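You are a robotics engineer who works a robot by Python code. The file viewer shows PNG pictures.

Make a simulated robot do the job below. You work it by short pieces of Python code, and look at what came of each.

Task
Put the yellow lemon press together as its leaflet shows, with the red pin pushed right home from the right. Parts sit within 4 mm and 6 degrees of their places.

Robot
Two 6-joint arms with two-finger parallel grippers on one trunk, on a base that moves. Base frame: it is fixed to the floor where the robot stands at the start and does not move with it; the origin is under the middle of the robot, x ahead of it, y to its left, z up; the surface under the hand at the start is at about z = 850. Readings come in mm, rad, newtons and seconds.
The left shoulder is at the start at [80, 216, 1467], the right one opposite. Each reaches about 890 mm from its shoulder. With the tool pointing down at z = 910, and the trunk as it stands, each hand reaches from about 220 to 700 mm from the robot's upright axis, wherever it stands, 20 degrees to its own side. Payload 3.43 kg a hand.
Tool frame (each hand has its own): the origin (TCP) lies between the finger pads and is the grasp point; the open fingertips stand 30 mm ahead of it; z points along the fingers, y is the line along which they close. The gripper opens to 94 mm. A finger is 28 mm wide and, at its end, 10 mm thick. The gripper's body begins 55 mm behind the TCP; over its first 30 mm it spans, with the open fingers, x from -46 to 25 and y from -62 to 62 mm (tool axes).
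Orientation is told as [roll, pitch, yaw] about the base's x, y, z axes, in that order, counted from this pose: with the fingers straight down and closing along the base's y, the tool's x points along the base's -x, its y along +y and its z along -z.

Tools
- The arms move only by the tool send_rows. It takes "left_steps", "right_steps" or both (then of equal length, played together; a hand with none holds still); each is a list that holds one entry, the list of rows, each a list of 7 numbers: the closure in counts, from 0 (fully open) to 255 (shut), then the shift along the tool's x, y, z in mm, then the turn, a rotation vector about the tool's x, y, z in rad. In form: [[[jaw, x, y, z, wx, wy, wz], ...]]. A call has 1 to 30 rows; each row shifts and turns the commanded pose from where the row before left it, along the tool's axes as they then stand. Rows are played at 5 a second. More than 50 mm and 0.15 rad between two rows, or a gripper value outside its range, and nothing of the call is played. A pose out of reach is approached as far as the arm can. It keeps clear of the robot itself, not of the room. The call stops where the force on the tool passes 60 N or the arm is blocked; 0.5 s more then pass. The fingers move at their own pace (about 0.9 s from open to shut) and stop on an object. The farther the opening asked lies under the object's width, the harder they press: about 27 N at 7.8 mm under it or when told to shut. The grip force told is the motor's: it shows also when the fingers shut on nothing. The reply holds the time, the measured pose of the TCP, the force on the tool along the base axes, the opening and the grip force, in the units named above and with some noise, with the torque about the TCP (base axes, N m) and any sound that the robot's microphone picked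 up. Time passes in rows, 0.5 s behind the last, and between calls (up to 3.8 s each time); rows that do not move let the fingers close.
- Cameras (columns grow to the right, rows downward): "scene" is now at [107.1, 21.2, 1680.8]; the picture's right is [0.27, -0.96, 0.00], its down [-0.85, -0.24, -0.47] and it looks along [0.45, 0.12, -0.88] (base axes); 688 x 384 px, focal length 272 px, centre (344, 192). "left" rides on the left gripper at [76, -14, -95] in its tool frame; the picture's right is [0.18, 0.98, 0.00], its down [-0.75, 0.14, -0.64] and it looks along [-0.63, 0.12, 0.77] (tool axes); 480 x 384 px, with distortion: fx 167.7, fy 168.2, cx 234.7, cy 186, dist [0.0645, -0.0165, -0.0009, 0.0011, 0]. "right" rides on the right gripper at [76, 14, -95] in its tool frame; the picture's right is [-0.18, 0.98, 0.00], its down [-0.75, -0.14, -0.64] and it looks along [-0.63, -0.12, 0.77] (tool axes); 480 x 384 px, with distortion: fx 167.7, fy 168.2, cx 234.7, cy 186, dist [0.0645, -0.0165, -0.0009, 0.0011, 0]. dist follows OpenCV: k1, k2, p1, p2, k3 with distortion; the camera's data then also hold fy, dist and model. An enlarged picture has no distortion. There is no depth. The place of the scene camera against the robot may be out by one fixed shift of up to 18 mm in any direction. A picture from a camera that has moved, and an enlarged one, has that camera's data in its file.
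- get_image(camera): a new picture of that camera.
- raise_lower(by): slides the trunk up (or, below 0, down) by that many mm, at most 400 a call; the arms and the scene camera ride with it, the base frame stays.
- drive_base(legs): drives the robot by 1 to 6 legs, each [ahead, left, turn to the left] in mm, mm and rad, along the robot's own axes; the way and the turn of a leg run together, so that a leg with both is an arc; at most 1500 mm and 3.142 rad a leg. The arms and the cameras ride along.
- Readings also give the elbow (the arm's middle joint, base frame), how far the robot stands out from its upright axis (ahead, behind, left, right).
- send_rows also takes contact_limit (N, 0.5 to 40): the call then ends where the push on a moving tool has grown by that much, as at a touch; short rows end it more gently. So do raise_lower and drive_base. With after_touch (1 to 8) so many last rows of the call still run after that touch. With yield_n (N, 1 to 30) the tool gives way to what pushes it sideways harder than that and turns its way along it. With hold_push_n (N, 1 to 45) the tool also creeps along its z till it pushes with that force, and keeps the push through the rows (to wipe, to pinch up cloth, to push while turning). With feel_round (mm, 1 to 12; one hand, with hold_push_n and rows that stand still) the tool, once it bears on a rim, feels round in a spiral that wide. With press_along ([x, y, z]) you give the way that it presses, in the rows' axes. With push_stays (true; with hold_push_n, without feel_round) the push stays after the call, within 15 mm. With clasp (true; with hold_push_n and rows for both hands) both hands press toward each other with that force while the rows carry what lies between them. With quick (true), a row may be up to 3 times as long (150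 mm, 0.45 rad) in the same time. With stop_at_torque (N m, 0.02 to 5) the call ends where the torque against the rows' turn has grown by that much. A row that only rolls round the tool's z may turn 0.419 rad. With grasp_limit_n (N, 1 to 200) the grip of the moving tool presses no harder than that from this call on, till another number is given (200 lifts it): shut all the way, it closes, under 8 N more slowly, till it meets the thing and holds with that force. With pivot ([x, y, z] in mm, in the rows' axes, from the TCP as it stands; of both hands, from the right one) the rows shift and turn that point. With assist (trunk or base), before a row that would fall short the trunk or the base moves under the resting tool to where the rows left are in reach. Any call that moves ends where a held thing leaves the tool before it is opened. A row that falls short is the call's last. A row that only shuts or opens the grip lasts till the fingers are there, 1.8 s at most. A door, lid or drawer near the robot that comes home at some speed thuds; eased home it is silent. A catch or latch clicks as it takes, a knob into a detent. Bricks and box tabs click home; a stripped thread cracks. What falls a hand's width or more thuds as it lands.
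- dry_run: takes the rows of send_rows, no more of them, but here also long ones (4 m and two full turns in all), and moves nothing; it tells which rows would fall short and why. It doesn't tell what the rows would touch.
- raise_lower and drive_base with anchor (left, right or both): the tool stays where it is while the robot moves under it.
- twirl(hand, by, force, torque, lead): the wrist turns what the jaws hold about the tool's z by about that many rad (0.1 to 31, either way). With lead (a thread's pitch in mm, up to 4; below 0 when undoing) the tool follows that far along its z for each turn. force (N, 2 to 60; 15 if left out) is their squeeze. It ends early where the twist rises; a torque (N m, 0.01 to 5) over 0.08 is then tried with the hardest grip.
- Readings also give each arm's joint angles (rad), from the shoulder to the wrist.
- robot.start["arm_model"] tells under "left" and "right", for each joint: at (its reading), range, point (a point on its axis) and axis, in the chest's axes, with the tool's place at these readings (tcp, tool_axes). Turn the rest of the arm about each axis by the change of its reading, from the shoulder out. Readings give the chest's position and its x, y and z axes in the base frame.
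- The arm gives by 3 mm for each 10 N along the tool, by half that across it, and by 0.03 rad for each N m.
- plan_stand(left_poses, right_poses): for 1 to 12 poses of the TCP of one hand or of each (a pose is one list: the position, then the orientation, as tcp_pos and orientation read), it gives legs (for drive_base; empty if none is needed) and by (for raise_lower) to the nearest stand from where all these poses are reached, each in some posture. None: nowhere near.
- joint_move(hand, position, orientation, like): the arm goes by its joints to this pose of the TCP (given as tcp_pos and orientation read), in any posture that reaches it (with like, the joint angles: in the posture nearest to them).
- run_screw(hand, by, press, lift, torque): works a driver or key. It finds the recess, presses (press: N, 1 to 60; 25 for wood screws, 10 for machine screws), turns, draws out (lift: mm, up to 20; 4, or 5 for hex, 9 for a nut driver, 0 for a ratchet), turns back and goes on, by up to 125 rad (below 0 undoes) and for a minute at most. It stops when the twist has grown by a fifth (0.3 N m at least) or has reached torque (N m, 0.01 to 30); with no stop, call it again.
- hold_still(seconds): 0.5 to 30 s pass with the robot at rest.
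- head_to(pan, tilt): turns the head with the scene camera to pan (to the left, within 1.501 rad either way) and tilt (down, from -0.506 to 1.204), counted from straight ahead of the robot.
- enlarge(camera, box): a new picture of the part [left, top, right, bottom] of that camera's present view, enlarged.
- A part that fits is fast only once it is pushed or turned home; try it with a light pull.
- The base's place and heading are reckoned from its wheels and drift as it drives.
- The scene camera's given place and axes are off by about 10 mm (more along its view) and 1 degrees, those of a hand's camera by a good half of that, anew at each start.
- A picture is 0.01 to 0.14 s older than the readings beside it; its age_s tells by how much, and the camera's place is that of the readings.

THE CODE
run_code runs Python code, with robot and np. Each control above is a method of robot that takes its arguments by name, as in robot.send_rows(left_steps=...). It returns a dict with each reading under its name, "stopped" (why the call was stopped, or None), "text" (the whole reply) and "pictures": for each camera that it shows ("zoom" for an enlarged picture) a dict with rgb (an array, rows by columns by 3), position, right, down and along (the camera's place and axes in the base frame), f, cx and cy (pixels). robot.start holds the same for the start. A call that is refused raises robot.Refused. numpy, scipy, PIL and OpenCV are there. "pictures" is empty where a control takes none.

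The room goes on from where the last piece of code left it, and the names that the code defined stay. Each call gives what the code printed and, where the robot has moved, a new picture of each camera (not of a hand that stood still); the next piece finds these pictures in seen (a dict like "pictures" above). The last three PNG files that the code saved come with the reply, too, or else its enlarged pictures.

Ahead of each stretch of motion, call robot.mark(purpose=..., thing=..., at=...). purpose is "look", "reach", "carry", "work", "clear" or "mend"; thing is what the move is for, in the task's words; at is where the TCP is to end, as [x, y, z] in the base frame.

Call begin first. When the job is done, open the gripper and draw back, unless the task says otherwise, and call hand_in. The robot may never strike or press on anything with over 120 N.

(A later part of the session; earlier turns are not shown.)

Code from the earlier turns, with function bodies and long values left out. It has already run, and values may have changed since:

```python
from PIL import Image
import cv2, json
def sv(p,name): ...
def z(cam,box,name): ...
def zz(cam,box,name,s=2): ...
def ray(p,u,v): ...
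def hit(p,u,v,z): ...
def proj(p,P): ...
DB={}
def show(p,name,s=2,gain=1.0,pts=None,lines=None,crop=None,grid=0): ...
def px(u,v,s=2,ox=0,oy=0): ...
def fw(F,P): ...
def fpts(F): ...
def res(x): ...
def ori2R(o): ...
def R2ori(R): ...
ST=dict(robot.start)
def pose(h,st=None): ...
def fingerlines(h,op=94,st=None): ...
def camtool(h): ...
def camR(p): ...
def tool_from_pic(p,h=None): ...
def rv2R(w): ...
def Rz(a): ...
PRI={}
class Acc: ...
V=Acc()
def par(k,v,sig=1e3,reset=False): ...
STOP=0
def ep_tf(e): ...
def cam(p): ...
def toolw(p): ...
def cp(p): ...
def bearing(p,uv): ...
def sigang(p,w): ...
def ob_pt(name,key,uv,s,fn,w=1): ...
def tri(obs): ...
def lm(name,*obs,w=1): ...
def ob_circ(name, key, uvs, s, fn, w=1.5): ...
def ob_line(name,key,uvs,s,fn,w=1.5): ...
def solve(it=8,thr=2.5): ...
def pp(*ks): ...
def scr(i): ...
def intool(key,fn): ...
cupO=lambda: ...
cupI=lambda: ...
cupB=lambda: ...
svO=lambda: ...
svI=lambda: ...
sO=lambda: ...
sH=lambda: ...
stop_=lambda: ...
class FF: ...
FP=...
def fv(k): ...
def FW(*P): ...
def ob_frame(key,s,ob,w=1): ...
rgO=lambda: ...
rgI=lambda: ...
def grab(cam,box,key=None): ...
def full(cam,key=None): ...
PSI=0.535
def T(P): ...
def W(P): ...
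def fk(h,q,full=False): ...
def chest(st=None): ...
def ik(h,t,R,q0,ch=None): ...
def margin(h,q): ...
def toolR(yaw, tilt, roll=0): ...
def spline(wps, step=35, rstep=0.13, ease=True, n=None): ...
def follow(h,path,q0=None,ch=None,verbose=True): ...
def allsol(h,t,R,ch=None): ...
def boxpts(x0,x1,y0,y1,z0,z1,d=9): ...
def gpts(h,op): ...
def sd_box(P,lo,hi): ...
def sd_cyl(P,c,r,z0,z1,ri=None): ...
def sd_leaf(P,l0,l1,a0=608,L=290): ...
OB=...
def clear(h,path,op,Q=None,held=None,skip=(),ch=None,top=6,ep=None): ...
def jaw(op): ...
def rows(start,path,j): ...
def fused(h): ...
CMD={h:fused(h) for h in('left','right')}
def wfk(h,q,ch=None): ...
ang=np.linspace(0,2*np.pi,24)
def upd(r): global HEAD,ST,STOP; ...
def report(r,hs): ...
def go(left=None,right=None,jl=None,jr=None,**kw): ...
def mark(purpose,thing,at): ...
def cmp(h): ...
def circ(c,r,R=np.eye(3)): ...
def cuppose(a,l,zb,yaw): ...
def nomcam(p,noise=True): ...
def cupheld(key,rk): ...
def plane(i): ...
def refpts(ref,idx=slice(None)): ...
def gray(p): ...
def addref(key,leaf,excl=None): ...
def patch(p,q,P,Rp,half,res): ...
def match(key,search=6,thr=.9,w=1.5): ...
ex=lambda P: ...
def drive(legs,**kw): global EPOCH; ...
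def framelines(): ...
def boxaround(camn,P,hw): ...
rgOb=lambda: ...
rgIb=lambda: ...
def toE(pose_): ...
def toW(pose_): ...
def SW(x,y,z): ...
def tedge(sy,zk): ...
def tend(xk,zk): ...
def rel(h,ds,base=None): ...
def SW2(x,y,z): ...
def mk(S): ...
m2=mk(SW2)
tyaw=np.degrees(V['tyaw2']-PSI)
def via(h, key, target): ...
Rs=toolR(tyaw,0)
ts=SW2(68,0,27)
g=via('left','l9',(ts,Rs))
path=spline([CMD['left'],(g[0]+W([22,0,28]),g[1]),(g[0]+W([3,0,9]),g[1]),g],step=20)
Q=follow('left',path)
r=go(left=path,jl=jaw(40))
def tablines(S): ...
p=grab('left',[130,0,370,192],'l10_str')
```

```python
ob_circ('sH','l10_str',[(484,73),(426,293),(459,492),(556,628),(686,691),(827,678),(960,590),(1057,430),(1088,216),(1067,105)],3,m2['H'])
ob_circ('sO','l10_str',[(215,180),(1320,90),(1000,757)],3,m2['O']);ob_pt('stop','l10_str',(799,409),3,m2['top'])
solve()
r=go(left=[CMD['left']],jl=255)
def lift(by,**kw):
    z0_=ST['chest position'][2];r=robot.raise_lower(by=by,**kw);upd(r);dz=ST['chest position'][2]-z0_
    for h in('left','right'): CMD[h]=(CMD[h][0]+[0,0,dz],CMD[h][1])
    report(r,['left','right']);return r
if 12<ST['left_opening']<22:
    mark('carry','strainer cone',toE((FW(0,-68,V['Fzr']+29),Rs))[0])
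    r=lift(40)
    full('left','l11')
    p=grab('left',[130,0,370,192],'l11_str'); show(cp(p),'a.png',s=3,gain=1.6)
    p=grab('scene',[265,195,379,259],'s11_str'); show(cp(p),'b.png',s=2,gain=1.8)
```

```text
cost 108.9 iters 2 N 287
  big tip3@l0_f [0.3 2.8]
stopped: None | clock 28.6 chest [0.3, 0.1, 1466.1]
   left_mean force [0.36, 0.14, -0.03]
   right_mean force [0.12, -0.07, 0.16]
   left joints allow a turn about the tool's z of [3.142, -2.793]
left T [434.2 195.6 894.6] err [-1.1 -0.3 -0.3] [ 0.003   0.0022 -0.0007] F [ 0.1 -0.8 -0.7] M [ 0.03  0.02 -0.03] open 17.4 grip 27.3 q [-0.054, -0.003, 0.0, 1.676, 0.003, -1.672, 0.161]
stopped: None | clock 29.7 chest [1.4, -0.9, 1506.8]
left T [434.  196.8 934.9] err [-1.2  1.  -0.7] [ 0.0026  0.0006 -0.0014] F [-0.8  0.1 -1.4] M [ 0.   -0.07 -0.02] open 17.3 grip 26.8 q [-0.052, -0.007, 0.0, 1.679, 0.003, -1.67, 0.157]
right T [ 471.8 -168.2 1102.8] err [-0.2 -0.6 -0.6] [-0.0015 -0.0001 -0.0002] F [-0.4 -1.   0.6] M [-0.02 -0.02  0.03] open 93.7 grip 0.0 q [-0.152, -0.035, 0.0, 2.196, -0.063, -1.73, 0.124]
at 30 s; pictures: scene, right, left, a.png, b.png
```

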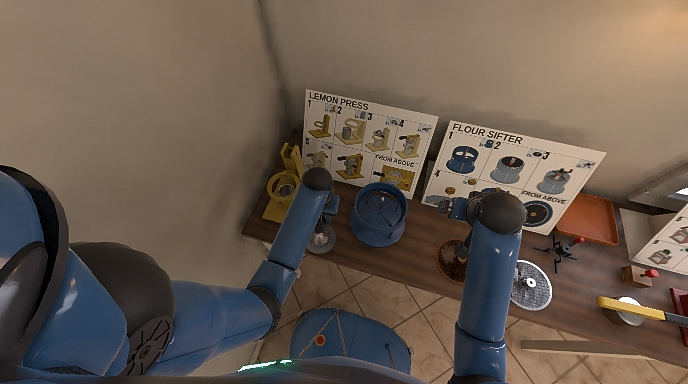

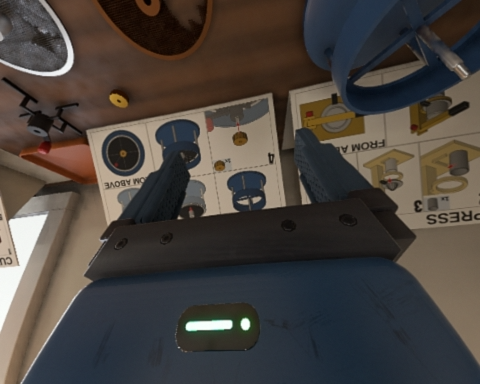

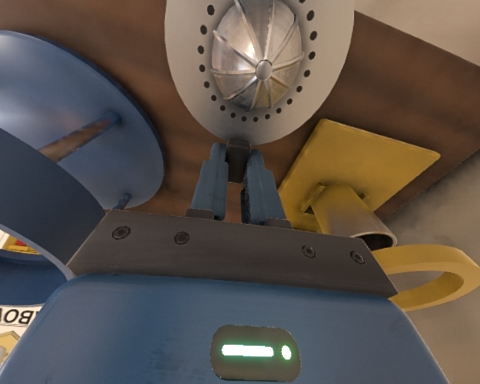

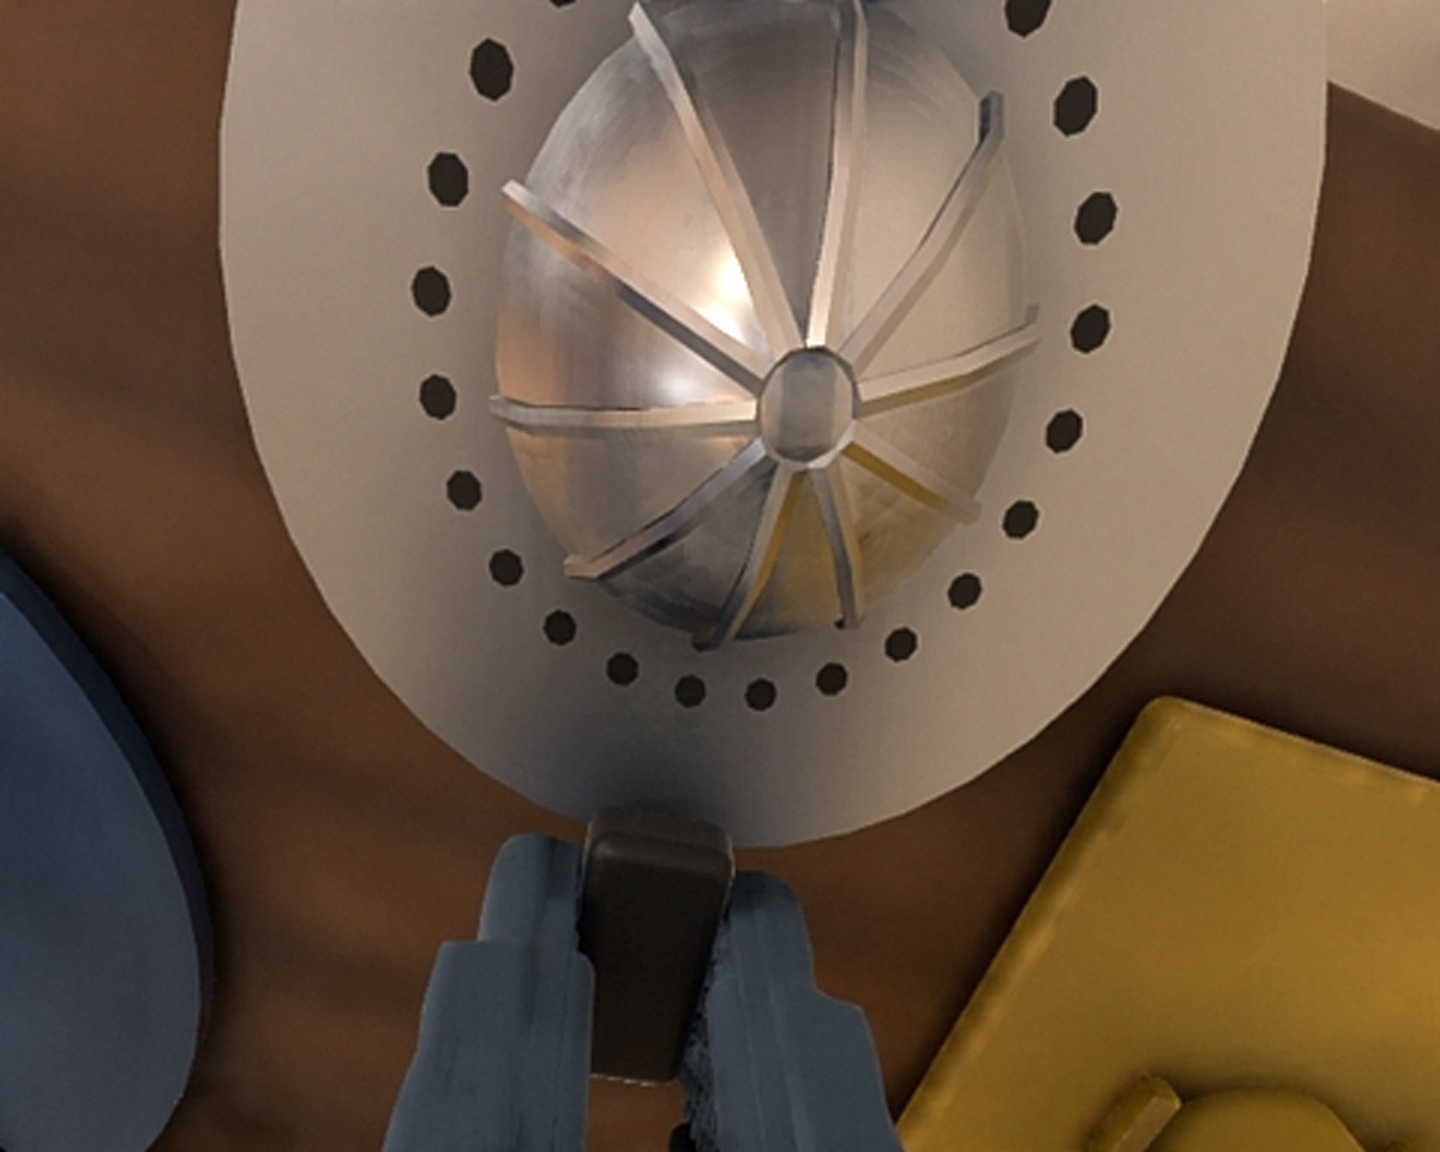

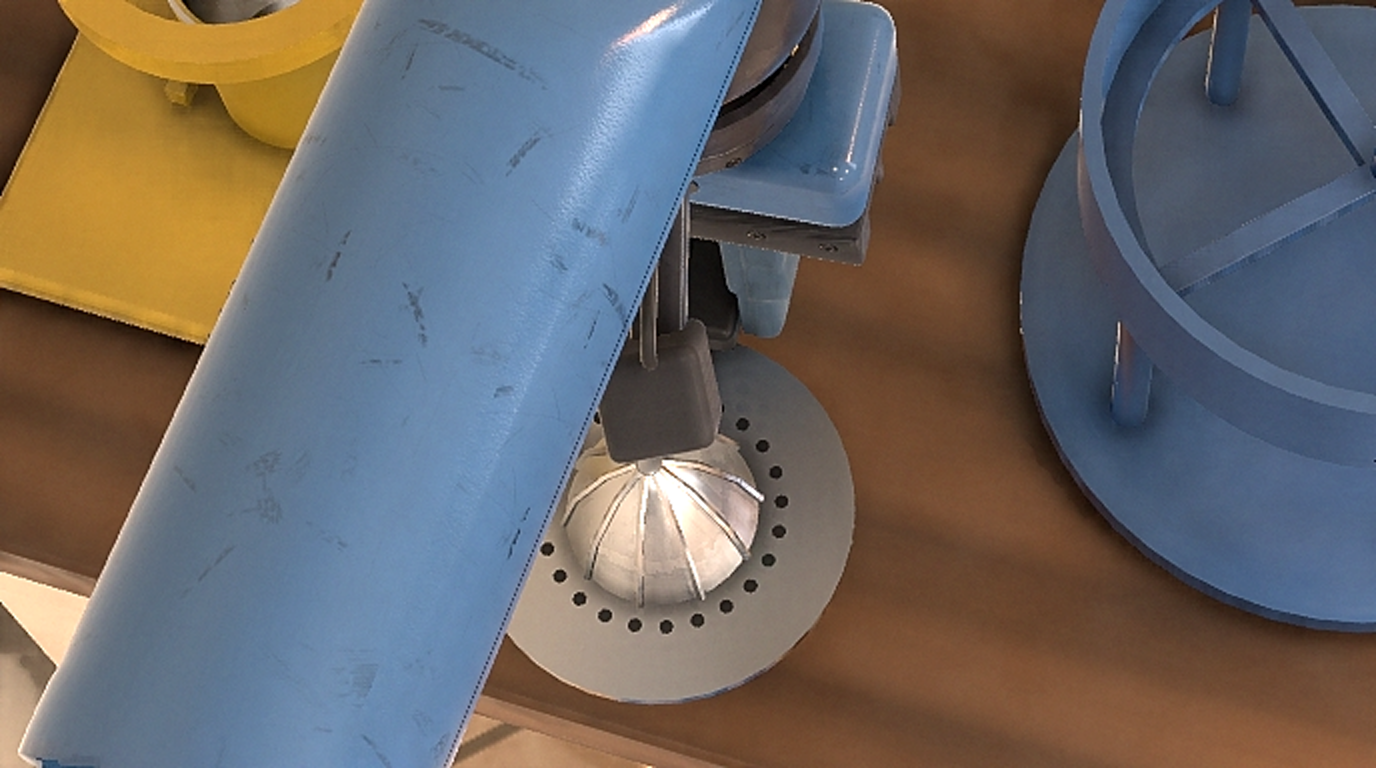

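```python
par('strt',[68,0,27])
def SH(key):
    def S(x,y,z):
        t,R=toolw(DB[key]);return t+R@(V['strt']+np.array([-x,y,-z]))
    return S
m3=mk(SH('l11'))
ob_circ('sH','l11_str',[(492,69),(432,291),(464,490),(560,627),(690,691),(831,679),(965,591),(1064,430),(1096,217),(1076,106)],3,m3['H'])
ob_circ('sO','l11_str',[(219,200),(1327,90),(1000,760)],3,m3['O'])
ob_circ('sH','s11_str',[(742,424),(776,472),(779,531),(750,586),(698,620),(635,625),(580,599)],2,m3['H'])
ob_pt('Lscr0','s11_str',(829,247),2,intool('l11',lambda:scr(0)));ob_pt('Lscr1','s11_str',(757,234),2,intool('l11',lambda:scr(1)))
grab('scene',[300,95,440,180],'s11_a');match('s11_a');grab('right',[280,70,480,250],'r11_b');match('r11_b');grab('right',[80,90,290,230],'r11_a');match('r11_a')
solve();pp('strt','cleft','cright','cscene','sshift','z0','Fzr','Fzh')
OB.pop('strainer',None)
strH_=np.vstack([np.c_[r_*np.cos(ang),r_*np.sin(ang),np.ones(24)*z_] for r_,z_ in((50,0),(50,3),(40,10),(40,16),(20,16),(24,-15),(5,-37))])+V['strt']
fy=np.degrees(V['Fyaw']-PSI)
def strpose(P,yaw):
    R=toolR(yaw,0);return P-R@V['strt'],R
ringT=T(FW(0,0,'zr'));print(ringT,fy)
t0,R0l=toW(CMD['left'])
wps=[(t0,R0l),(W([448,198,985]),toolR(-8,0)),(W([470,215,1028]),toolR(-42,0)),(W([479,255,1032]),toolR(-78,0)),strpose(FW(0,0,V['Fzr']+24),fy-90)]
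path=[toE(p) for p in spline(wps,step=25,rstep=.13)];Q=follow('left',path);clear('left',path,18,Q,strH_)
print(robot.dry_run(left_steps=[rows(CMD['left'],path,255)])['text'])
```

```text
s11_a matched 88 [ 0.1 -0.4]
r11_b matched 43 [-0.8  0.3]
r11_a matched 28 [-0.8  1. ]
cost 109.5 iters 4 N 308
  big tip3@l0_f [0.3 3. ]
strt [66.1808 -0.0115 27.0012] +- [0.5 0.2 0.9]
cleft [ 0.2596  2.1819  2.9651  0.0082 -0.0035  0.0035] +- [0.125 0.271 0.763 0.001 0.001 0.001]
cright [ 0.1791  5.2535  1.2817 -0.0021 -0.0144 -0.0018] +- [0.14  0.287 0.756 0.002 0.001 0.001]
cscene [-2.2607 -7.4636  6.2088  0.0084 -0.0191 -0.0183] +- [5.276 5.279 6.703 0.001 0.001 0.001]
sshift [8.2 3.9 2.4] +- [5.6 5.3 6.4]
z0 [851.8] +- [1.7]
Fzr [121.3] +- [1.6]
Fzh [186.7] +- [1.6]
[479.33539654 341.21358993 973.05008291] 0.049478363614369775
n 15 err 0.0 margins [1.71 1.15 0.73 2.86 0.06 1.27] maxdq [0.03 0.02 0.   0.06 0.   0.07 0.15] end [ 0.16  0.15  0.    1.77  0.   -1.92 -1.73] min|j5| 1.71
[(('held', 'ring'), 7.1, 14), (('held', 'col'), 16.4, 14), (('fing', 'ring'), 20.1, 14), (('body', 'sifter'), 32.8, 0), (('body', 'col'), 33.2, 14), (('body', 'ring'), 41.6, 0)]
every row is in reach
at 30 s; pictures: scene, 166_zoom.png, 167_zoom.png, 168_zoom.png
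```

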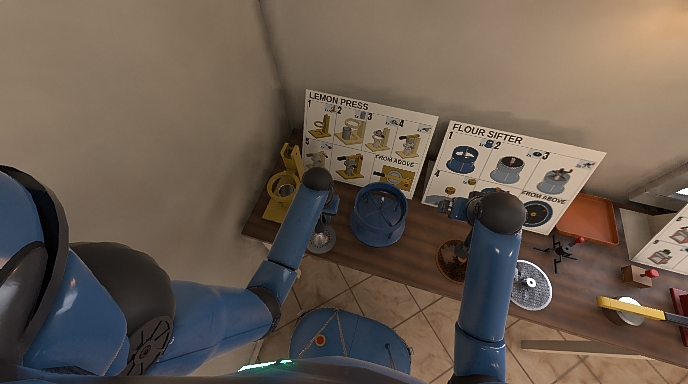

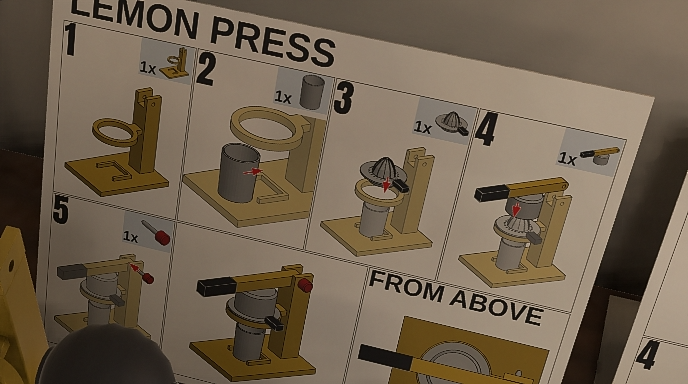

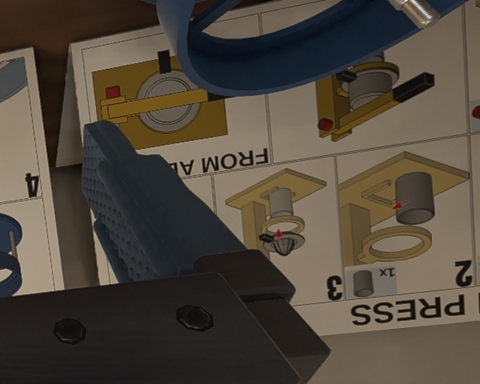

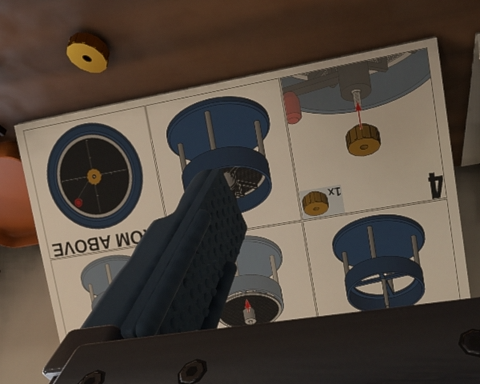

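```python
mark('carry','strainer cone',toE(strpose(FW(0,0,V['Fzr']+2),fy-90))[0])
r=go(left=path,jl=255)
full('left','l12')
p=grab('left',[0,0,370,200],'l12_a'); show(cp(p),'a.png',s=3,gain=1.6,lines=[circ(*rgO())],pts=[FW(*FP[k]) for k in FP])
p=grab('scene',[230,130,400,225],'s12_a'); show(cp(p),'b.png',s=2,gain=1.8,lines=[circ(*mk(SH('l12'))['O']())])
p=grab('right',[295,92,370,150],'r12_top');gray(p);q=cp(p);c,Rp=plane(1)
def rectify(p,c,e1,e2,w,h,res,name,gain=1.6):
    q=cp(p);U,Vv=np.meshgrid((np.arange(int(w/res))*res-w/2),(np.arange(int(h/res))*res-h/2));X=c+U[...,None]*e1+Vv[...,None]*e2
    uv=proj(q,X.reshape(-1,3)).reshape(*U.shape,2).astype(np.float32);im=cv2.remap(p['rgb'],uv[...,0],uv[...,1],cv2.INTER_CUBIC)
    Image.fromarray(np.clip(im*gain,0,255).astype(np.uint8)).save(name)
rectify(p,c+Rp[:,1]*(-127)+Rp[:,2]*70,-Rp[:,1],-Rp[:,2],130,100,.1,'c.png')
```

```text
stopped: None | clock 33.2 chest [1.0, -1.0, 1506.9]
   left joints allow a turn about the tool's z of [1.222, -4.712]
left T [ 476.5  279.2 1021.6] err [ 0.1  1.4 -2.4] [ 0.0038  0.0043 -0.0031] F [-0.1 -0.2 -1.2] M [-0.08  0.01  0.  ] open 17.3 grip 25.7 q [0.154, 0.15, 0.0, 1.766, -0.005, -1.92, -1.73]
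at 33 s; pictures: scene, left, a.png, b.png, c.png
```

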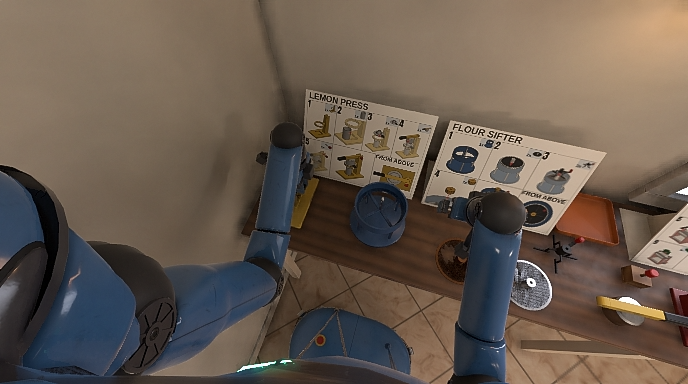

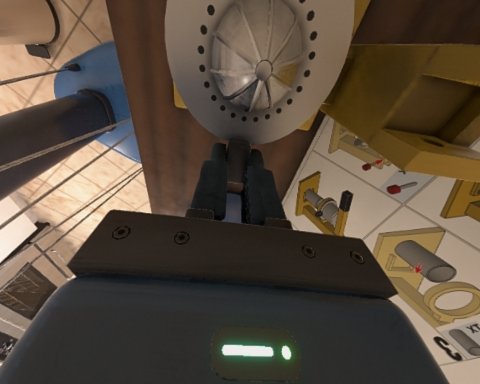

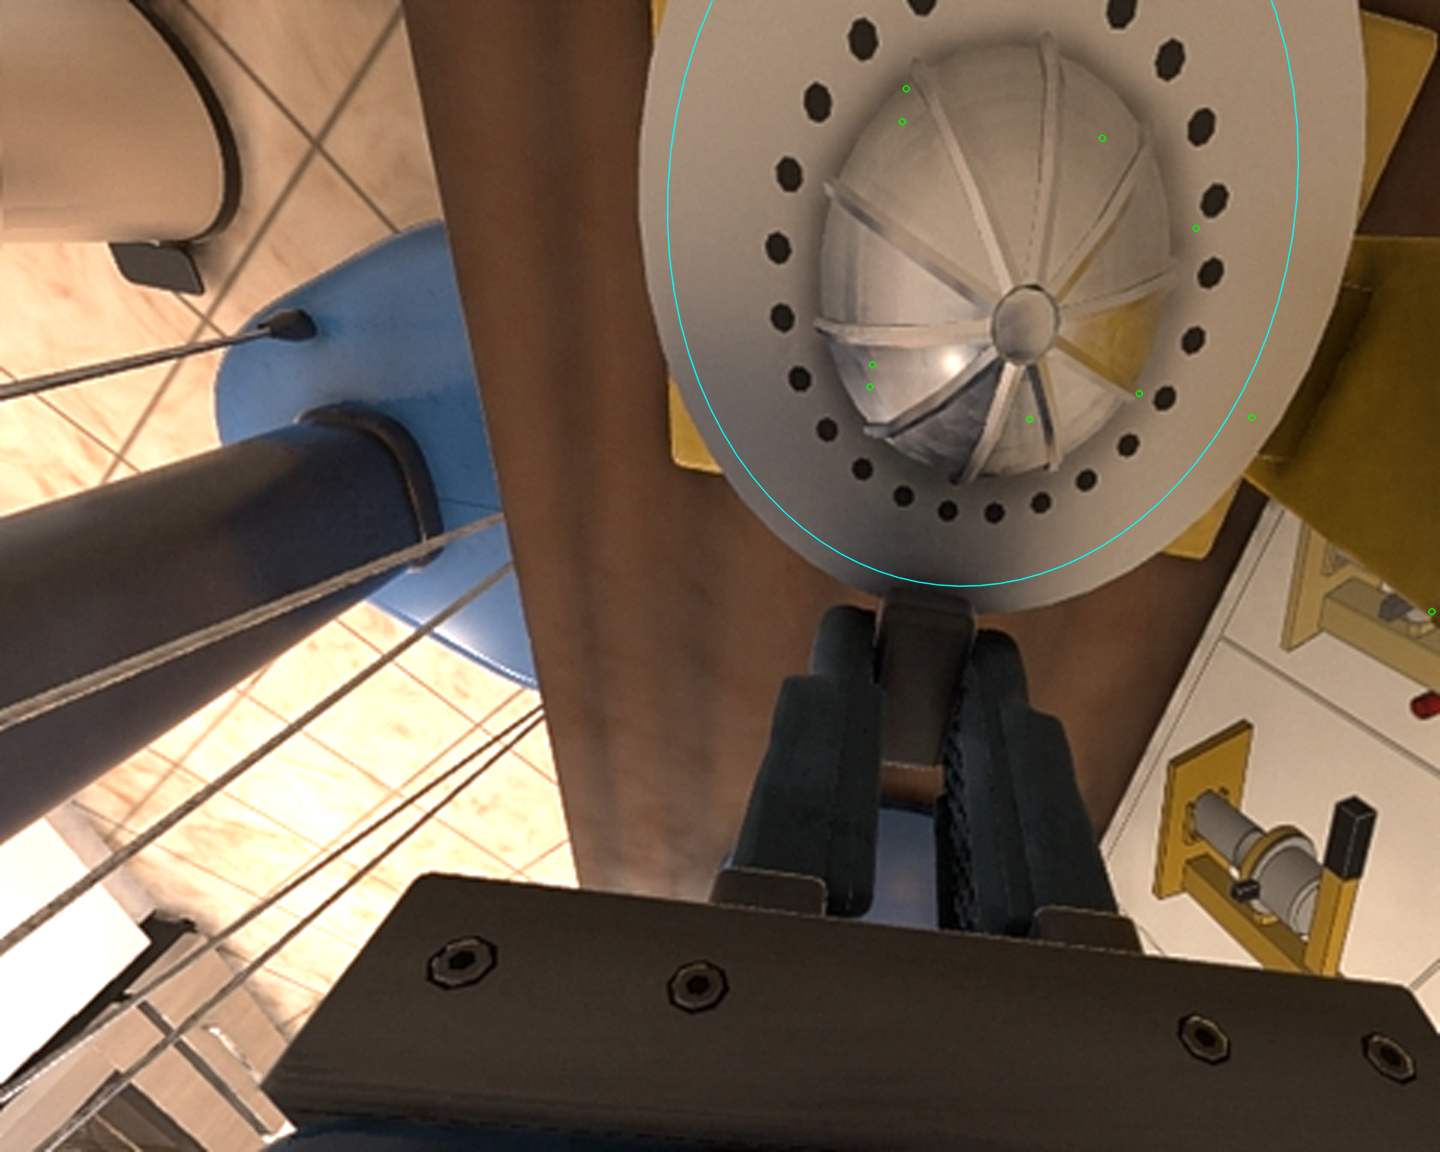

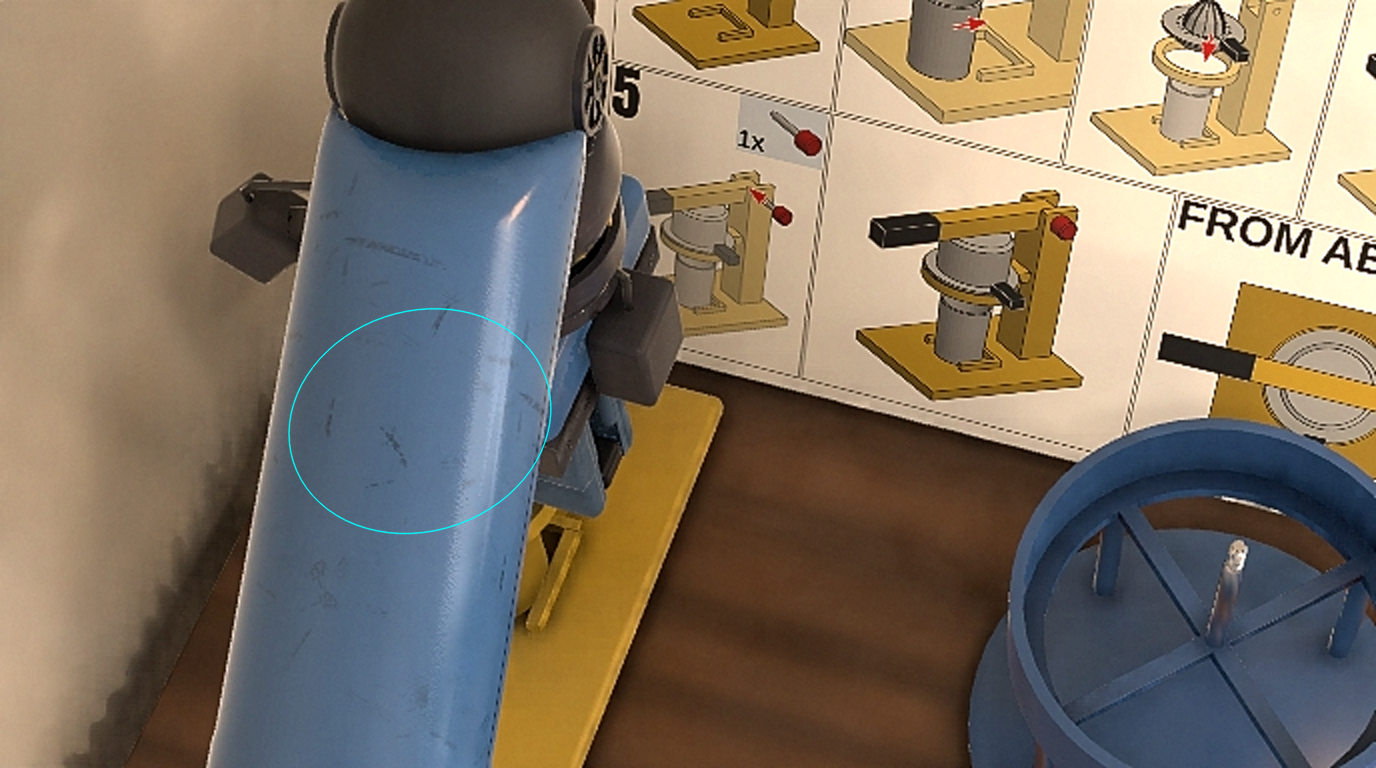

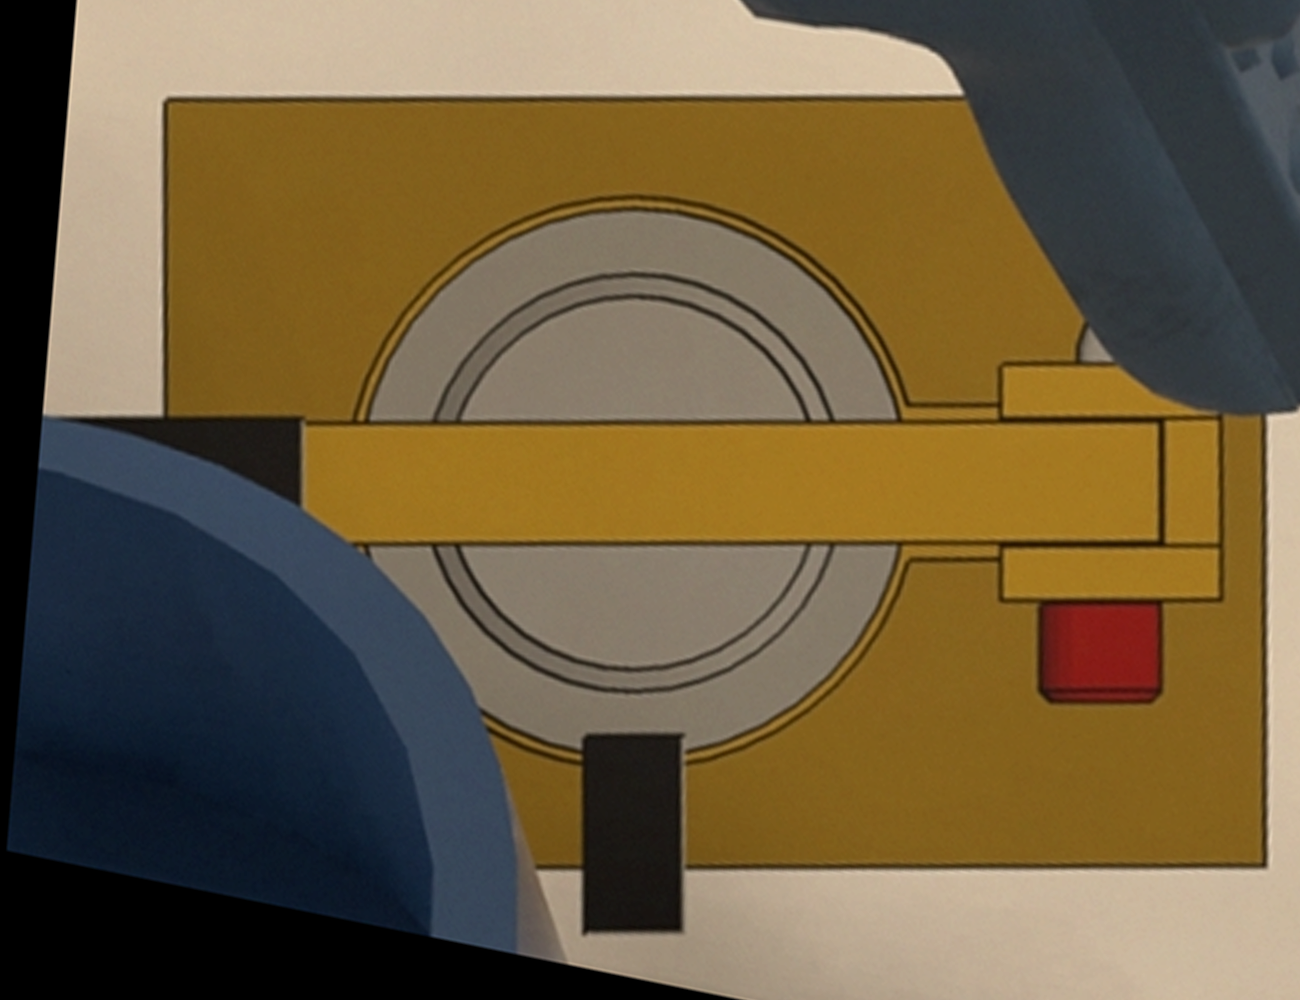

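```python
grab('left',[285,100,480,330],'l12_b');match('l12_b')
for k,v in dict(FRo=52,strR=50,Fw=21.6,Fwi=11.6,Fxf=67,Fxb=107,Fxh=85,tw=9,tx0=46,tx1=82).items(): PRI[k]=(np.array([float(v)]),np.array([.2]))
solve();pp('n_left_%d'%STOP,'strt','Fzr','Fzh','Fzf','FH','FRi','z0')
p=grab('left',[330,20,480,200],'l12_f'); show(cp(p),'a.png',s=3,gain=2.2,pts=[FW(*FP[k]) for k in FP])
print('bin',[T(hit(cp('l12_a'),*px(*q,3),z_)).round() for q,z_ in(((205,290),20),((242,170),0),((110,243),0),((165,0),0))])
tw_,Rw_=toolw(DB['l12'])
def boxl(x0,x1,y0,y1,z0,z1,t,R):
    a=np.array([[x0,y0,z0],[x1,y0,z0],[x1,y1,z0],[x0,y1,z0],[x0,y0,z0]]);b=a.copy();b[:,2]=z1
    return [q@R.T+t for q in [a,b]+[np.array([a[i],b[i]]) for i in range(4)]]
show(cp('s12_a'),'b.png',s=4,gain=1.8,crop=[200,40,420,300],lines=boxl(-46,-25,-22,22,-125,-82,tw_,Rw_))
show(cp('s3_b'),'c.png',s=2,gain=1.8,lines=boxl(-46,-25,-22,22,-125,-82,*toolw(DB['r3'])))
print('offset',T(FW(0,0,V['Fzr']+2)-SH('l12')(0,0,0)).round(1),T(Rw_[:,2]).round(4))
```

```text
l12_b matched 19 [-1.6 -0.1]
cost 114.5 iters 2 N 326
  big tip3@l0_f [0.5 2.8]
n_left_13 [-0.2256  0.7112 -0.1406  0.0003  0.0001  0.0002] +- [0.575 0.657 0.526 0.001 0.001 0.001]
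strt [66.4401 -0.0211 26.6426] +- [0.4 0.2 0.7]
Fzr [121.3] +- [1.6]
Fzh [186.7] +- [1.6]
Fzf [174.9] +- [1.6]
FH [200.3] +- [1.6]
FRi [40.9] +- [0.1]
z0 [852.1] +- [1.7]
bin [array([-439.,  121.,   20.]), array([-355.,  257.,    0.]), array([-554.,  150.,    0.]), array([-378.,  394.,    0.])]
offset [ -0.9  -2.9 -20. ] [-0.0046  0.0058 -1.    ]
at 33 s; pictures: a.png, b.png, c.png
```

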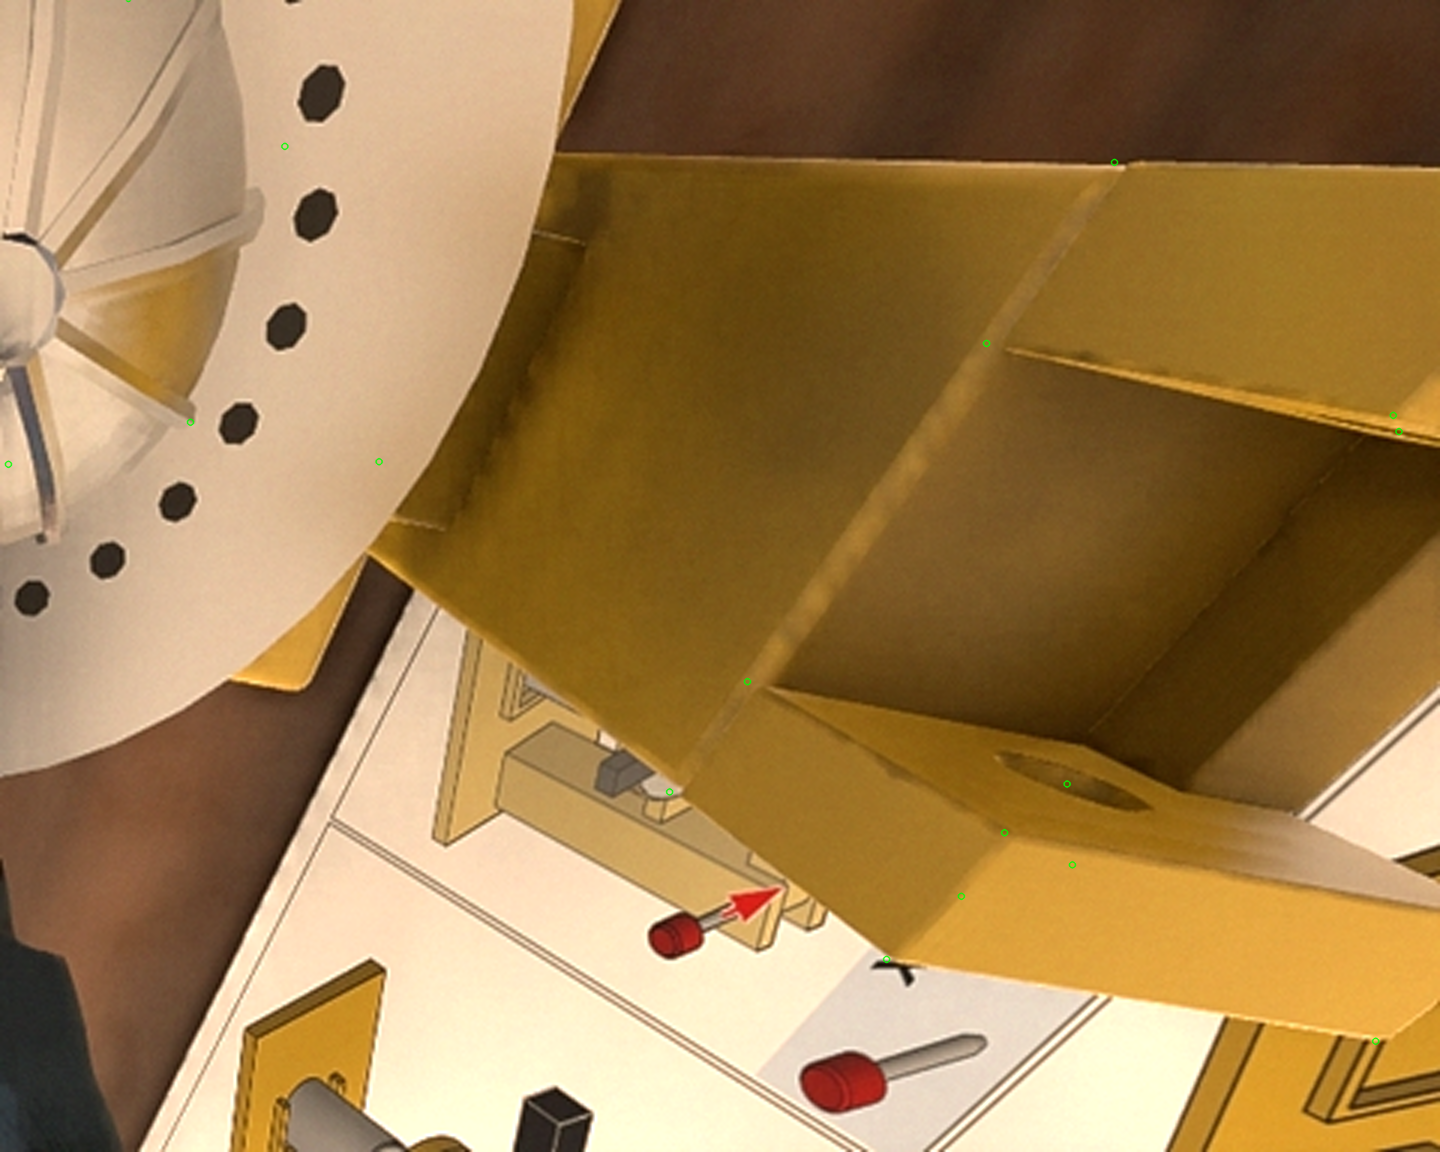

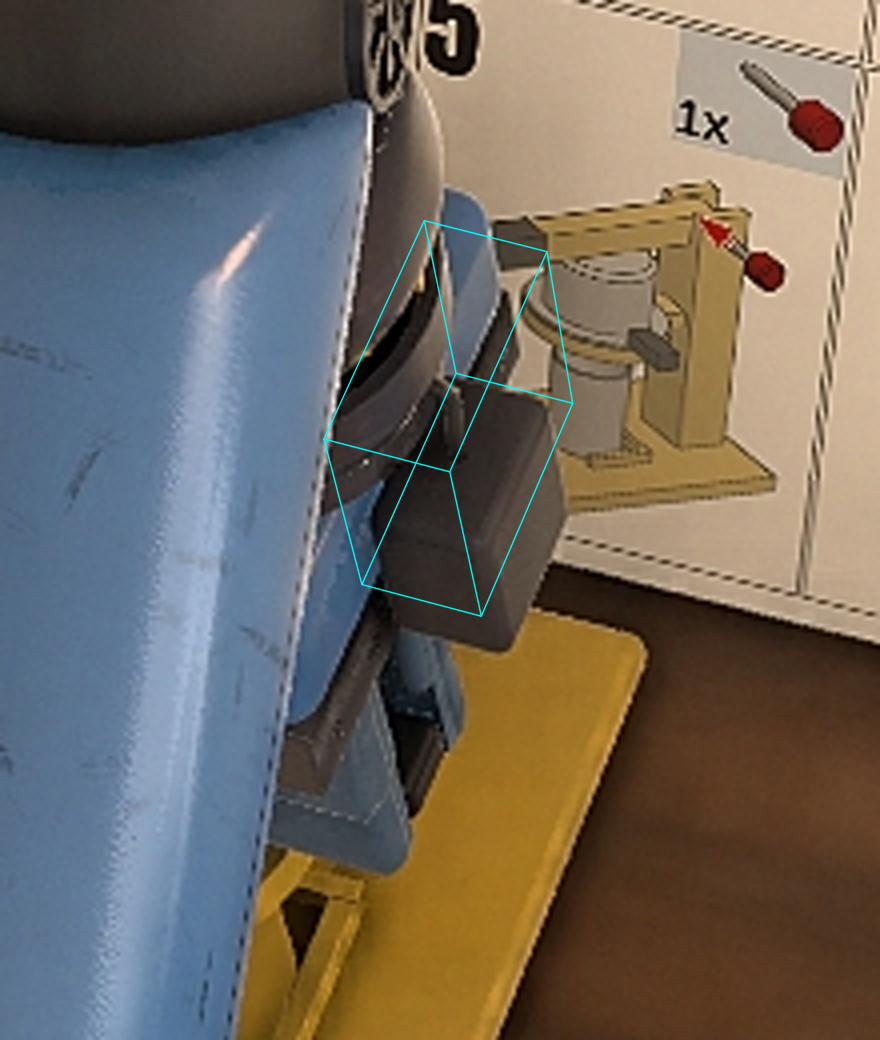

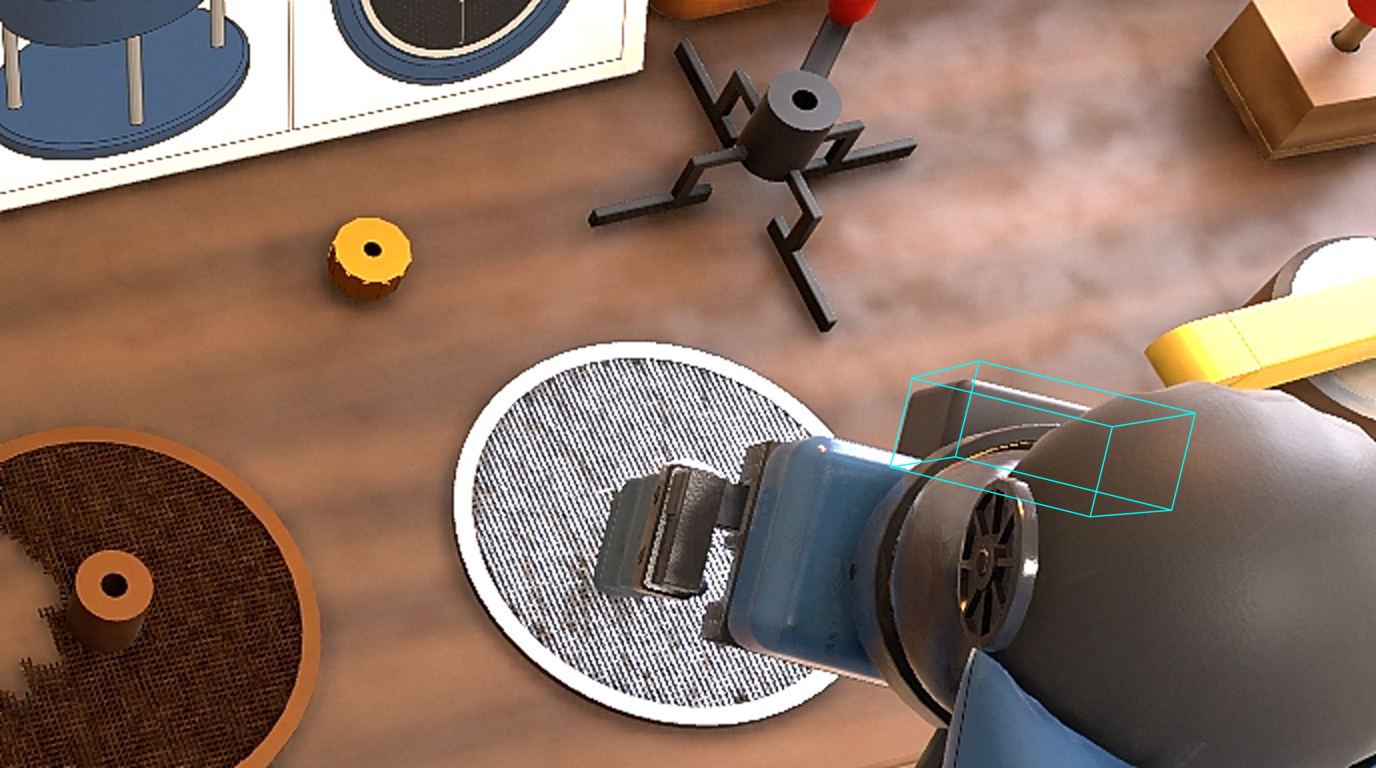

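```python
ob_frame('l12_f',3,dict(rFR=(889,961),rFL=(1007,833),rBR=(1385,1043),hRi=(1073,781)),w=2)
solve();d=T(FW(0,0,V['Fzr']+2)-SH('l12')(0,0,0));print(d)
g=via('left','l12',strpose(FW(0,0,V['Fzr']+2),fy-90))
path=[(g[0]+[0,0,z_],g[1]) for z_ in(18,14,10,7,4.5,3,2,1,0,-1,-2)]
r=go(left=path,jl=255,contact_limit=3)
print('above target',(CMD['left'][0]-g[0]).round(1))
full('left','l13');grab('left',[285,100,480,330],'l13_b');match('l13_b');solve();print('offset',T(FW(0,0,V['Fzr']+2)-SH('l13')(0,0,0)).round(1))
p=grab('left',[130,0,370,192],'l13_str'); show(cp(p),'a.png',s=3,gain=1.8,lines=[circ(*mk(SH('l13'))['H']())])
```

```text
cost 116.0 iters 2 N 326
  big tip3@l0_f [0.5 2.8]
[ -0.93730863  -2.78383619 -19.76171482]
stopped: stopped in row 10 (left hand): the force on the tool changed by as much as was asked; the commanded pose now lies on the row's line, as far along as the tool got | clock 35.7 chest [1.1, -1.0, 1506.9]
   left joints allow a turn about the tool's z of [1.222, -4.712]
   stopped in row 10 (left hand) the force on the tool changed by as much as was asked; the commanded pose now lies on the row's line, as far along as the tool got
left T [ 475.2  275.6 1002.6] err [-0.2  0.5 -0. ] [ 0.0035 -0.0023 -0.0055] F [ 0.2  0.8 -0.6] M [ 0.03  0.02 -0.02] open 17.3 grip 26.5 q [0.15, 0.129, 0.0, 1.735, 0.003, -1.859, -1.723]
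above target [-0.5  0.3 -2. ]
l13_b matched 16 [-1.1 -0.1]
cost 117.6 iters 2 N 332
  big tip3@l0_f [0.6 2.8]
offset [ 0.1  0.8 -0.5]
at 36 s; pictures: scene, left, a.png
```

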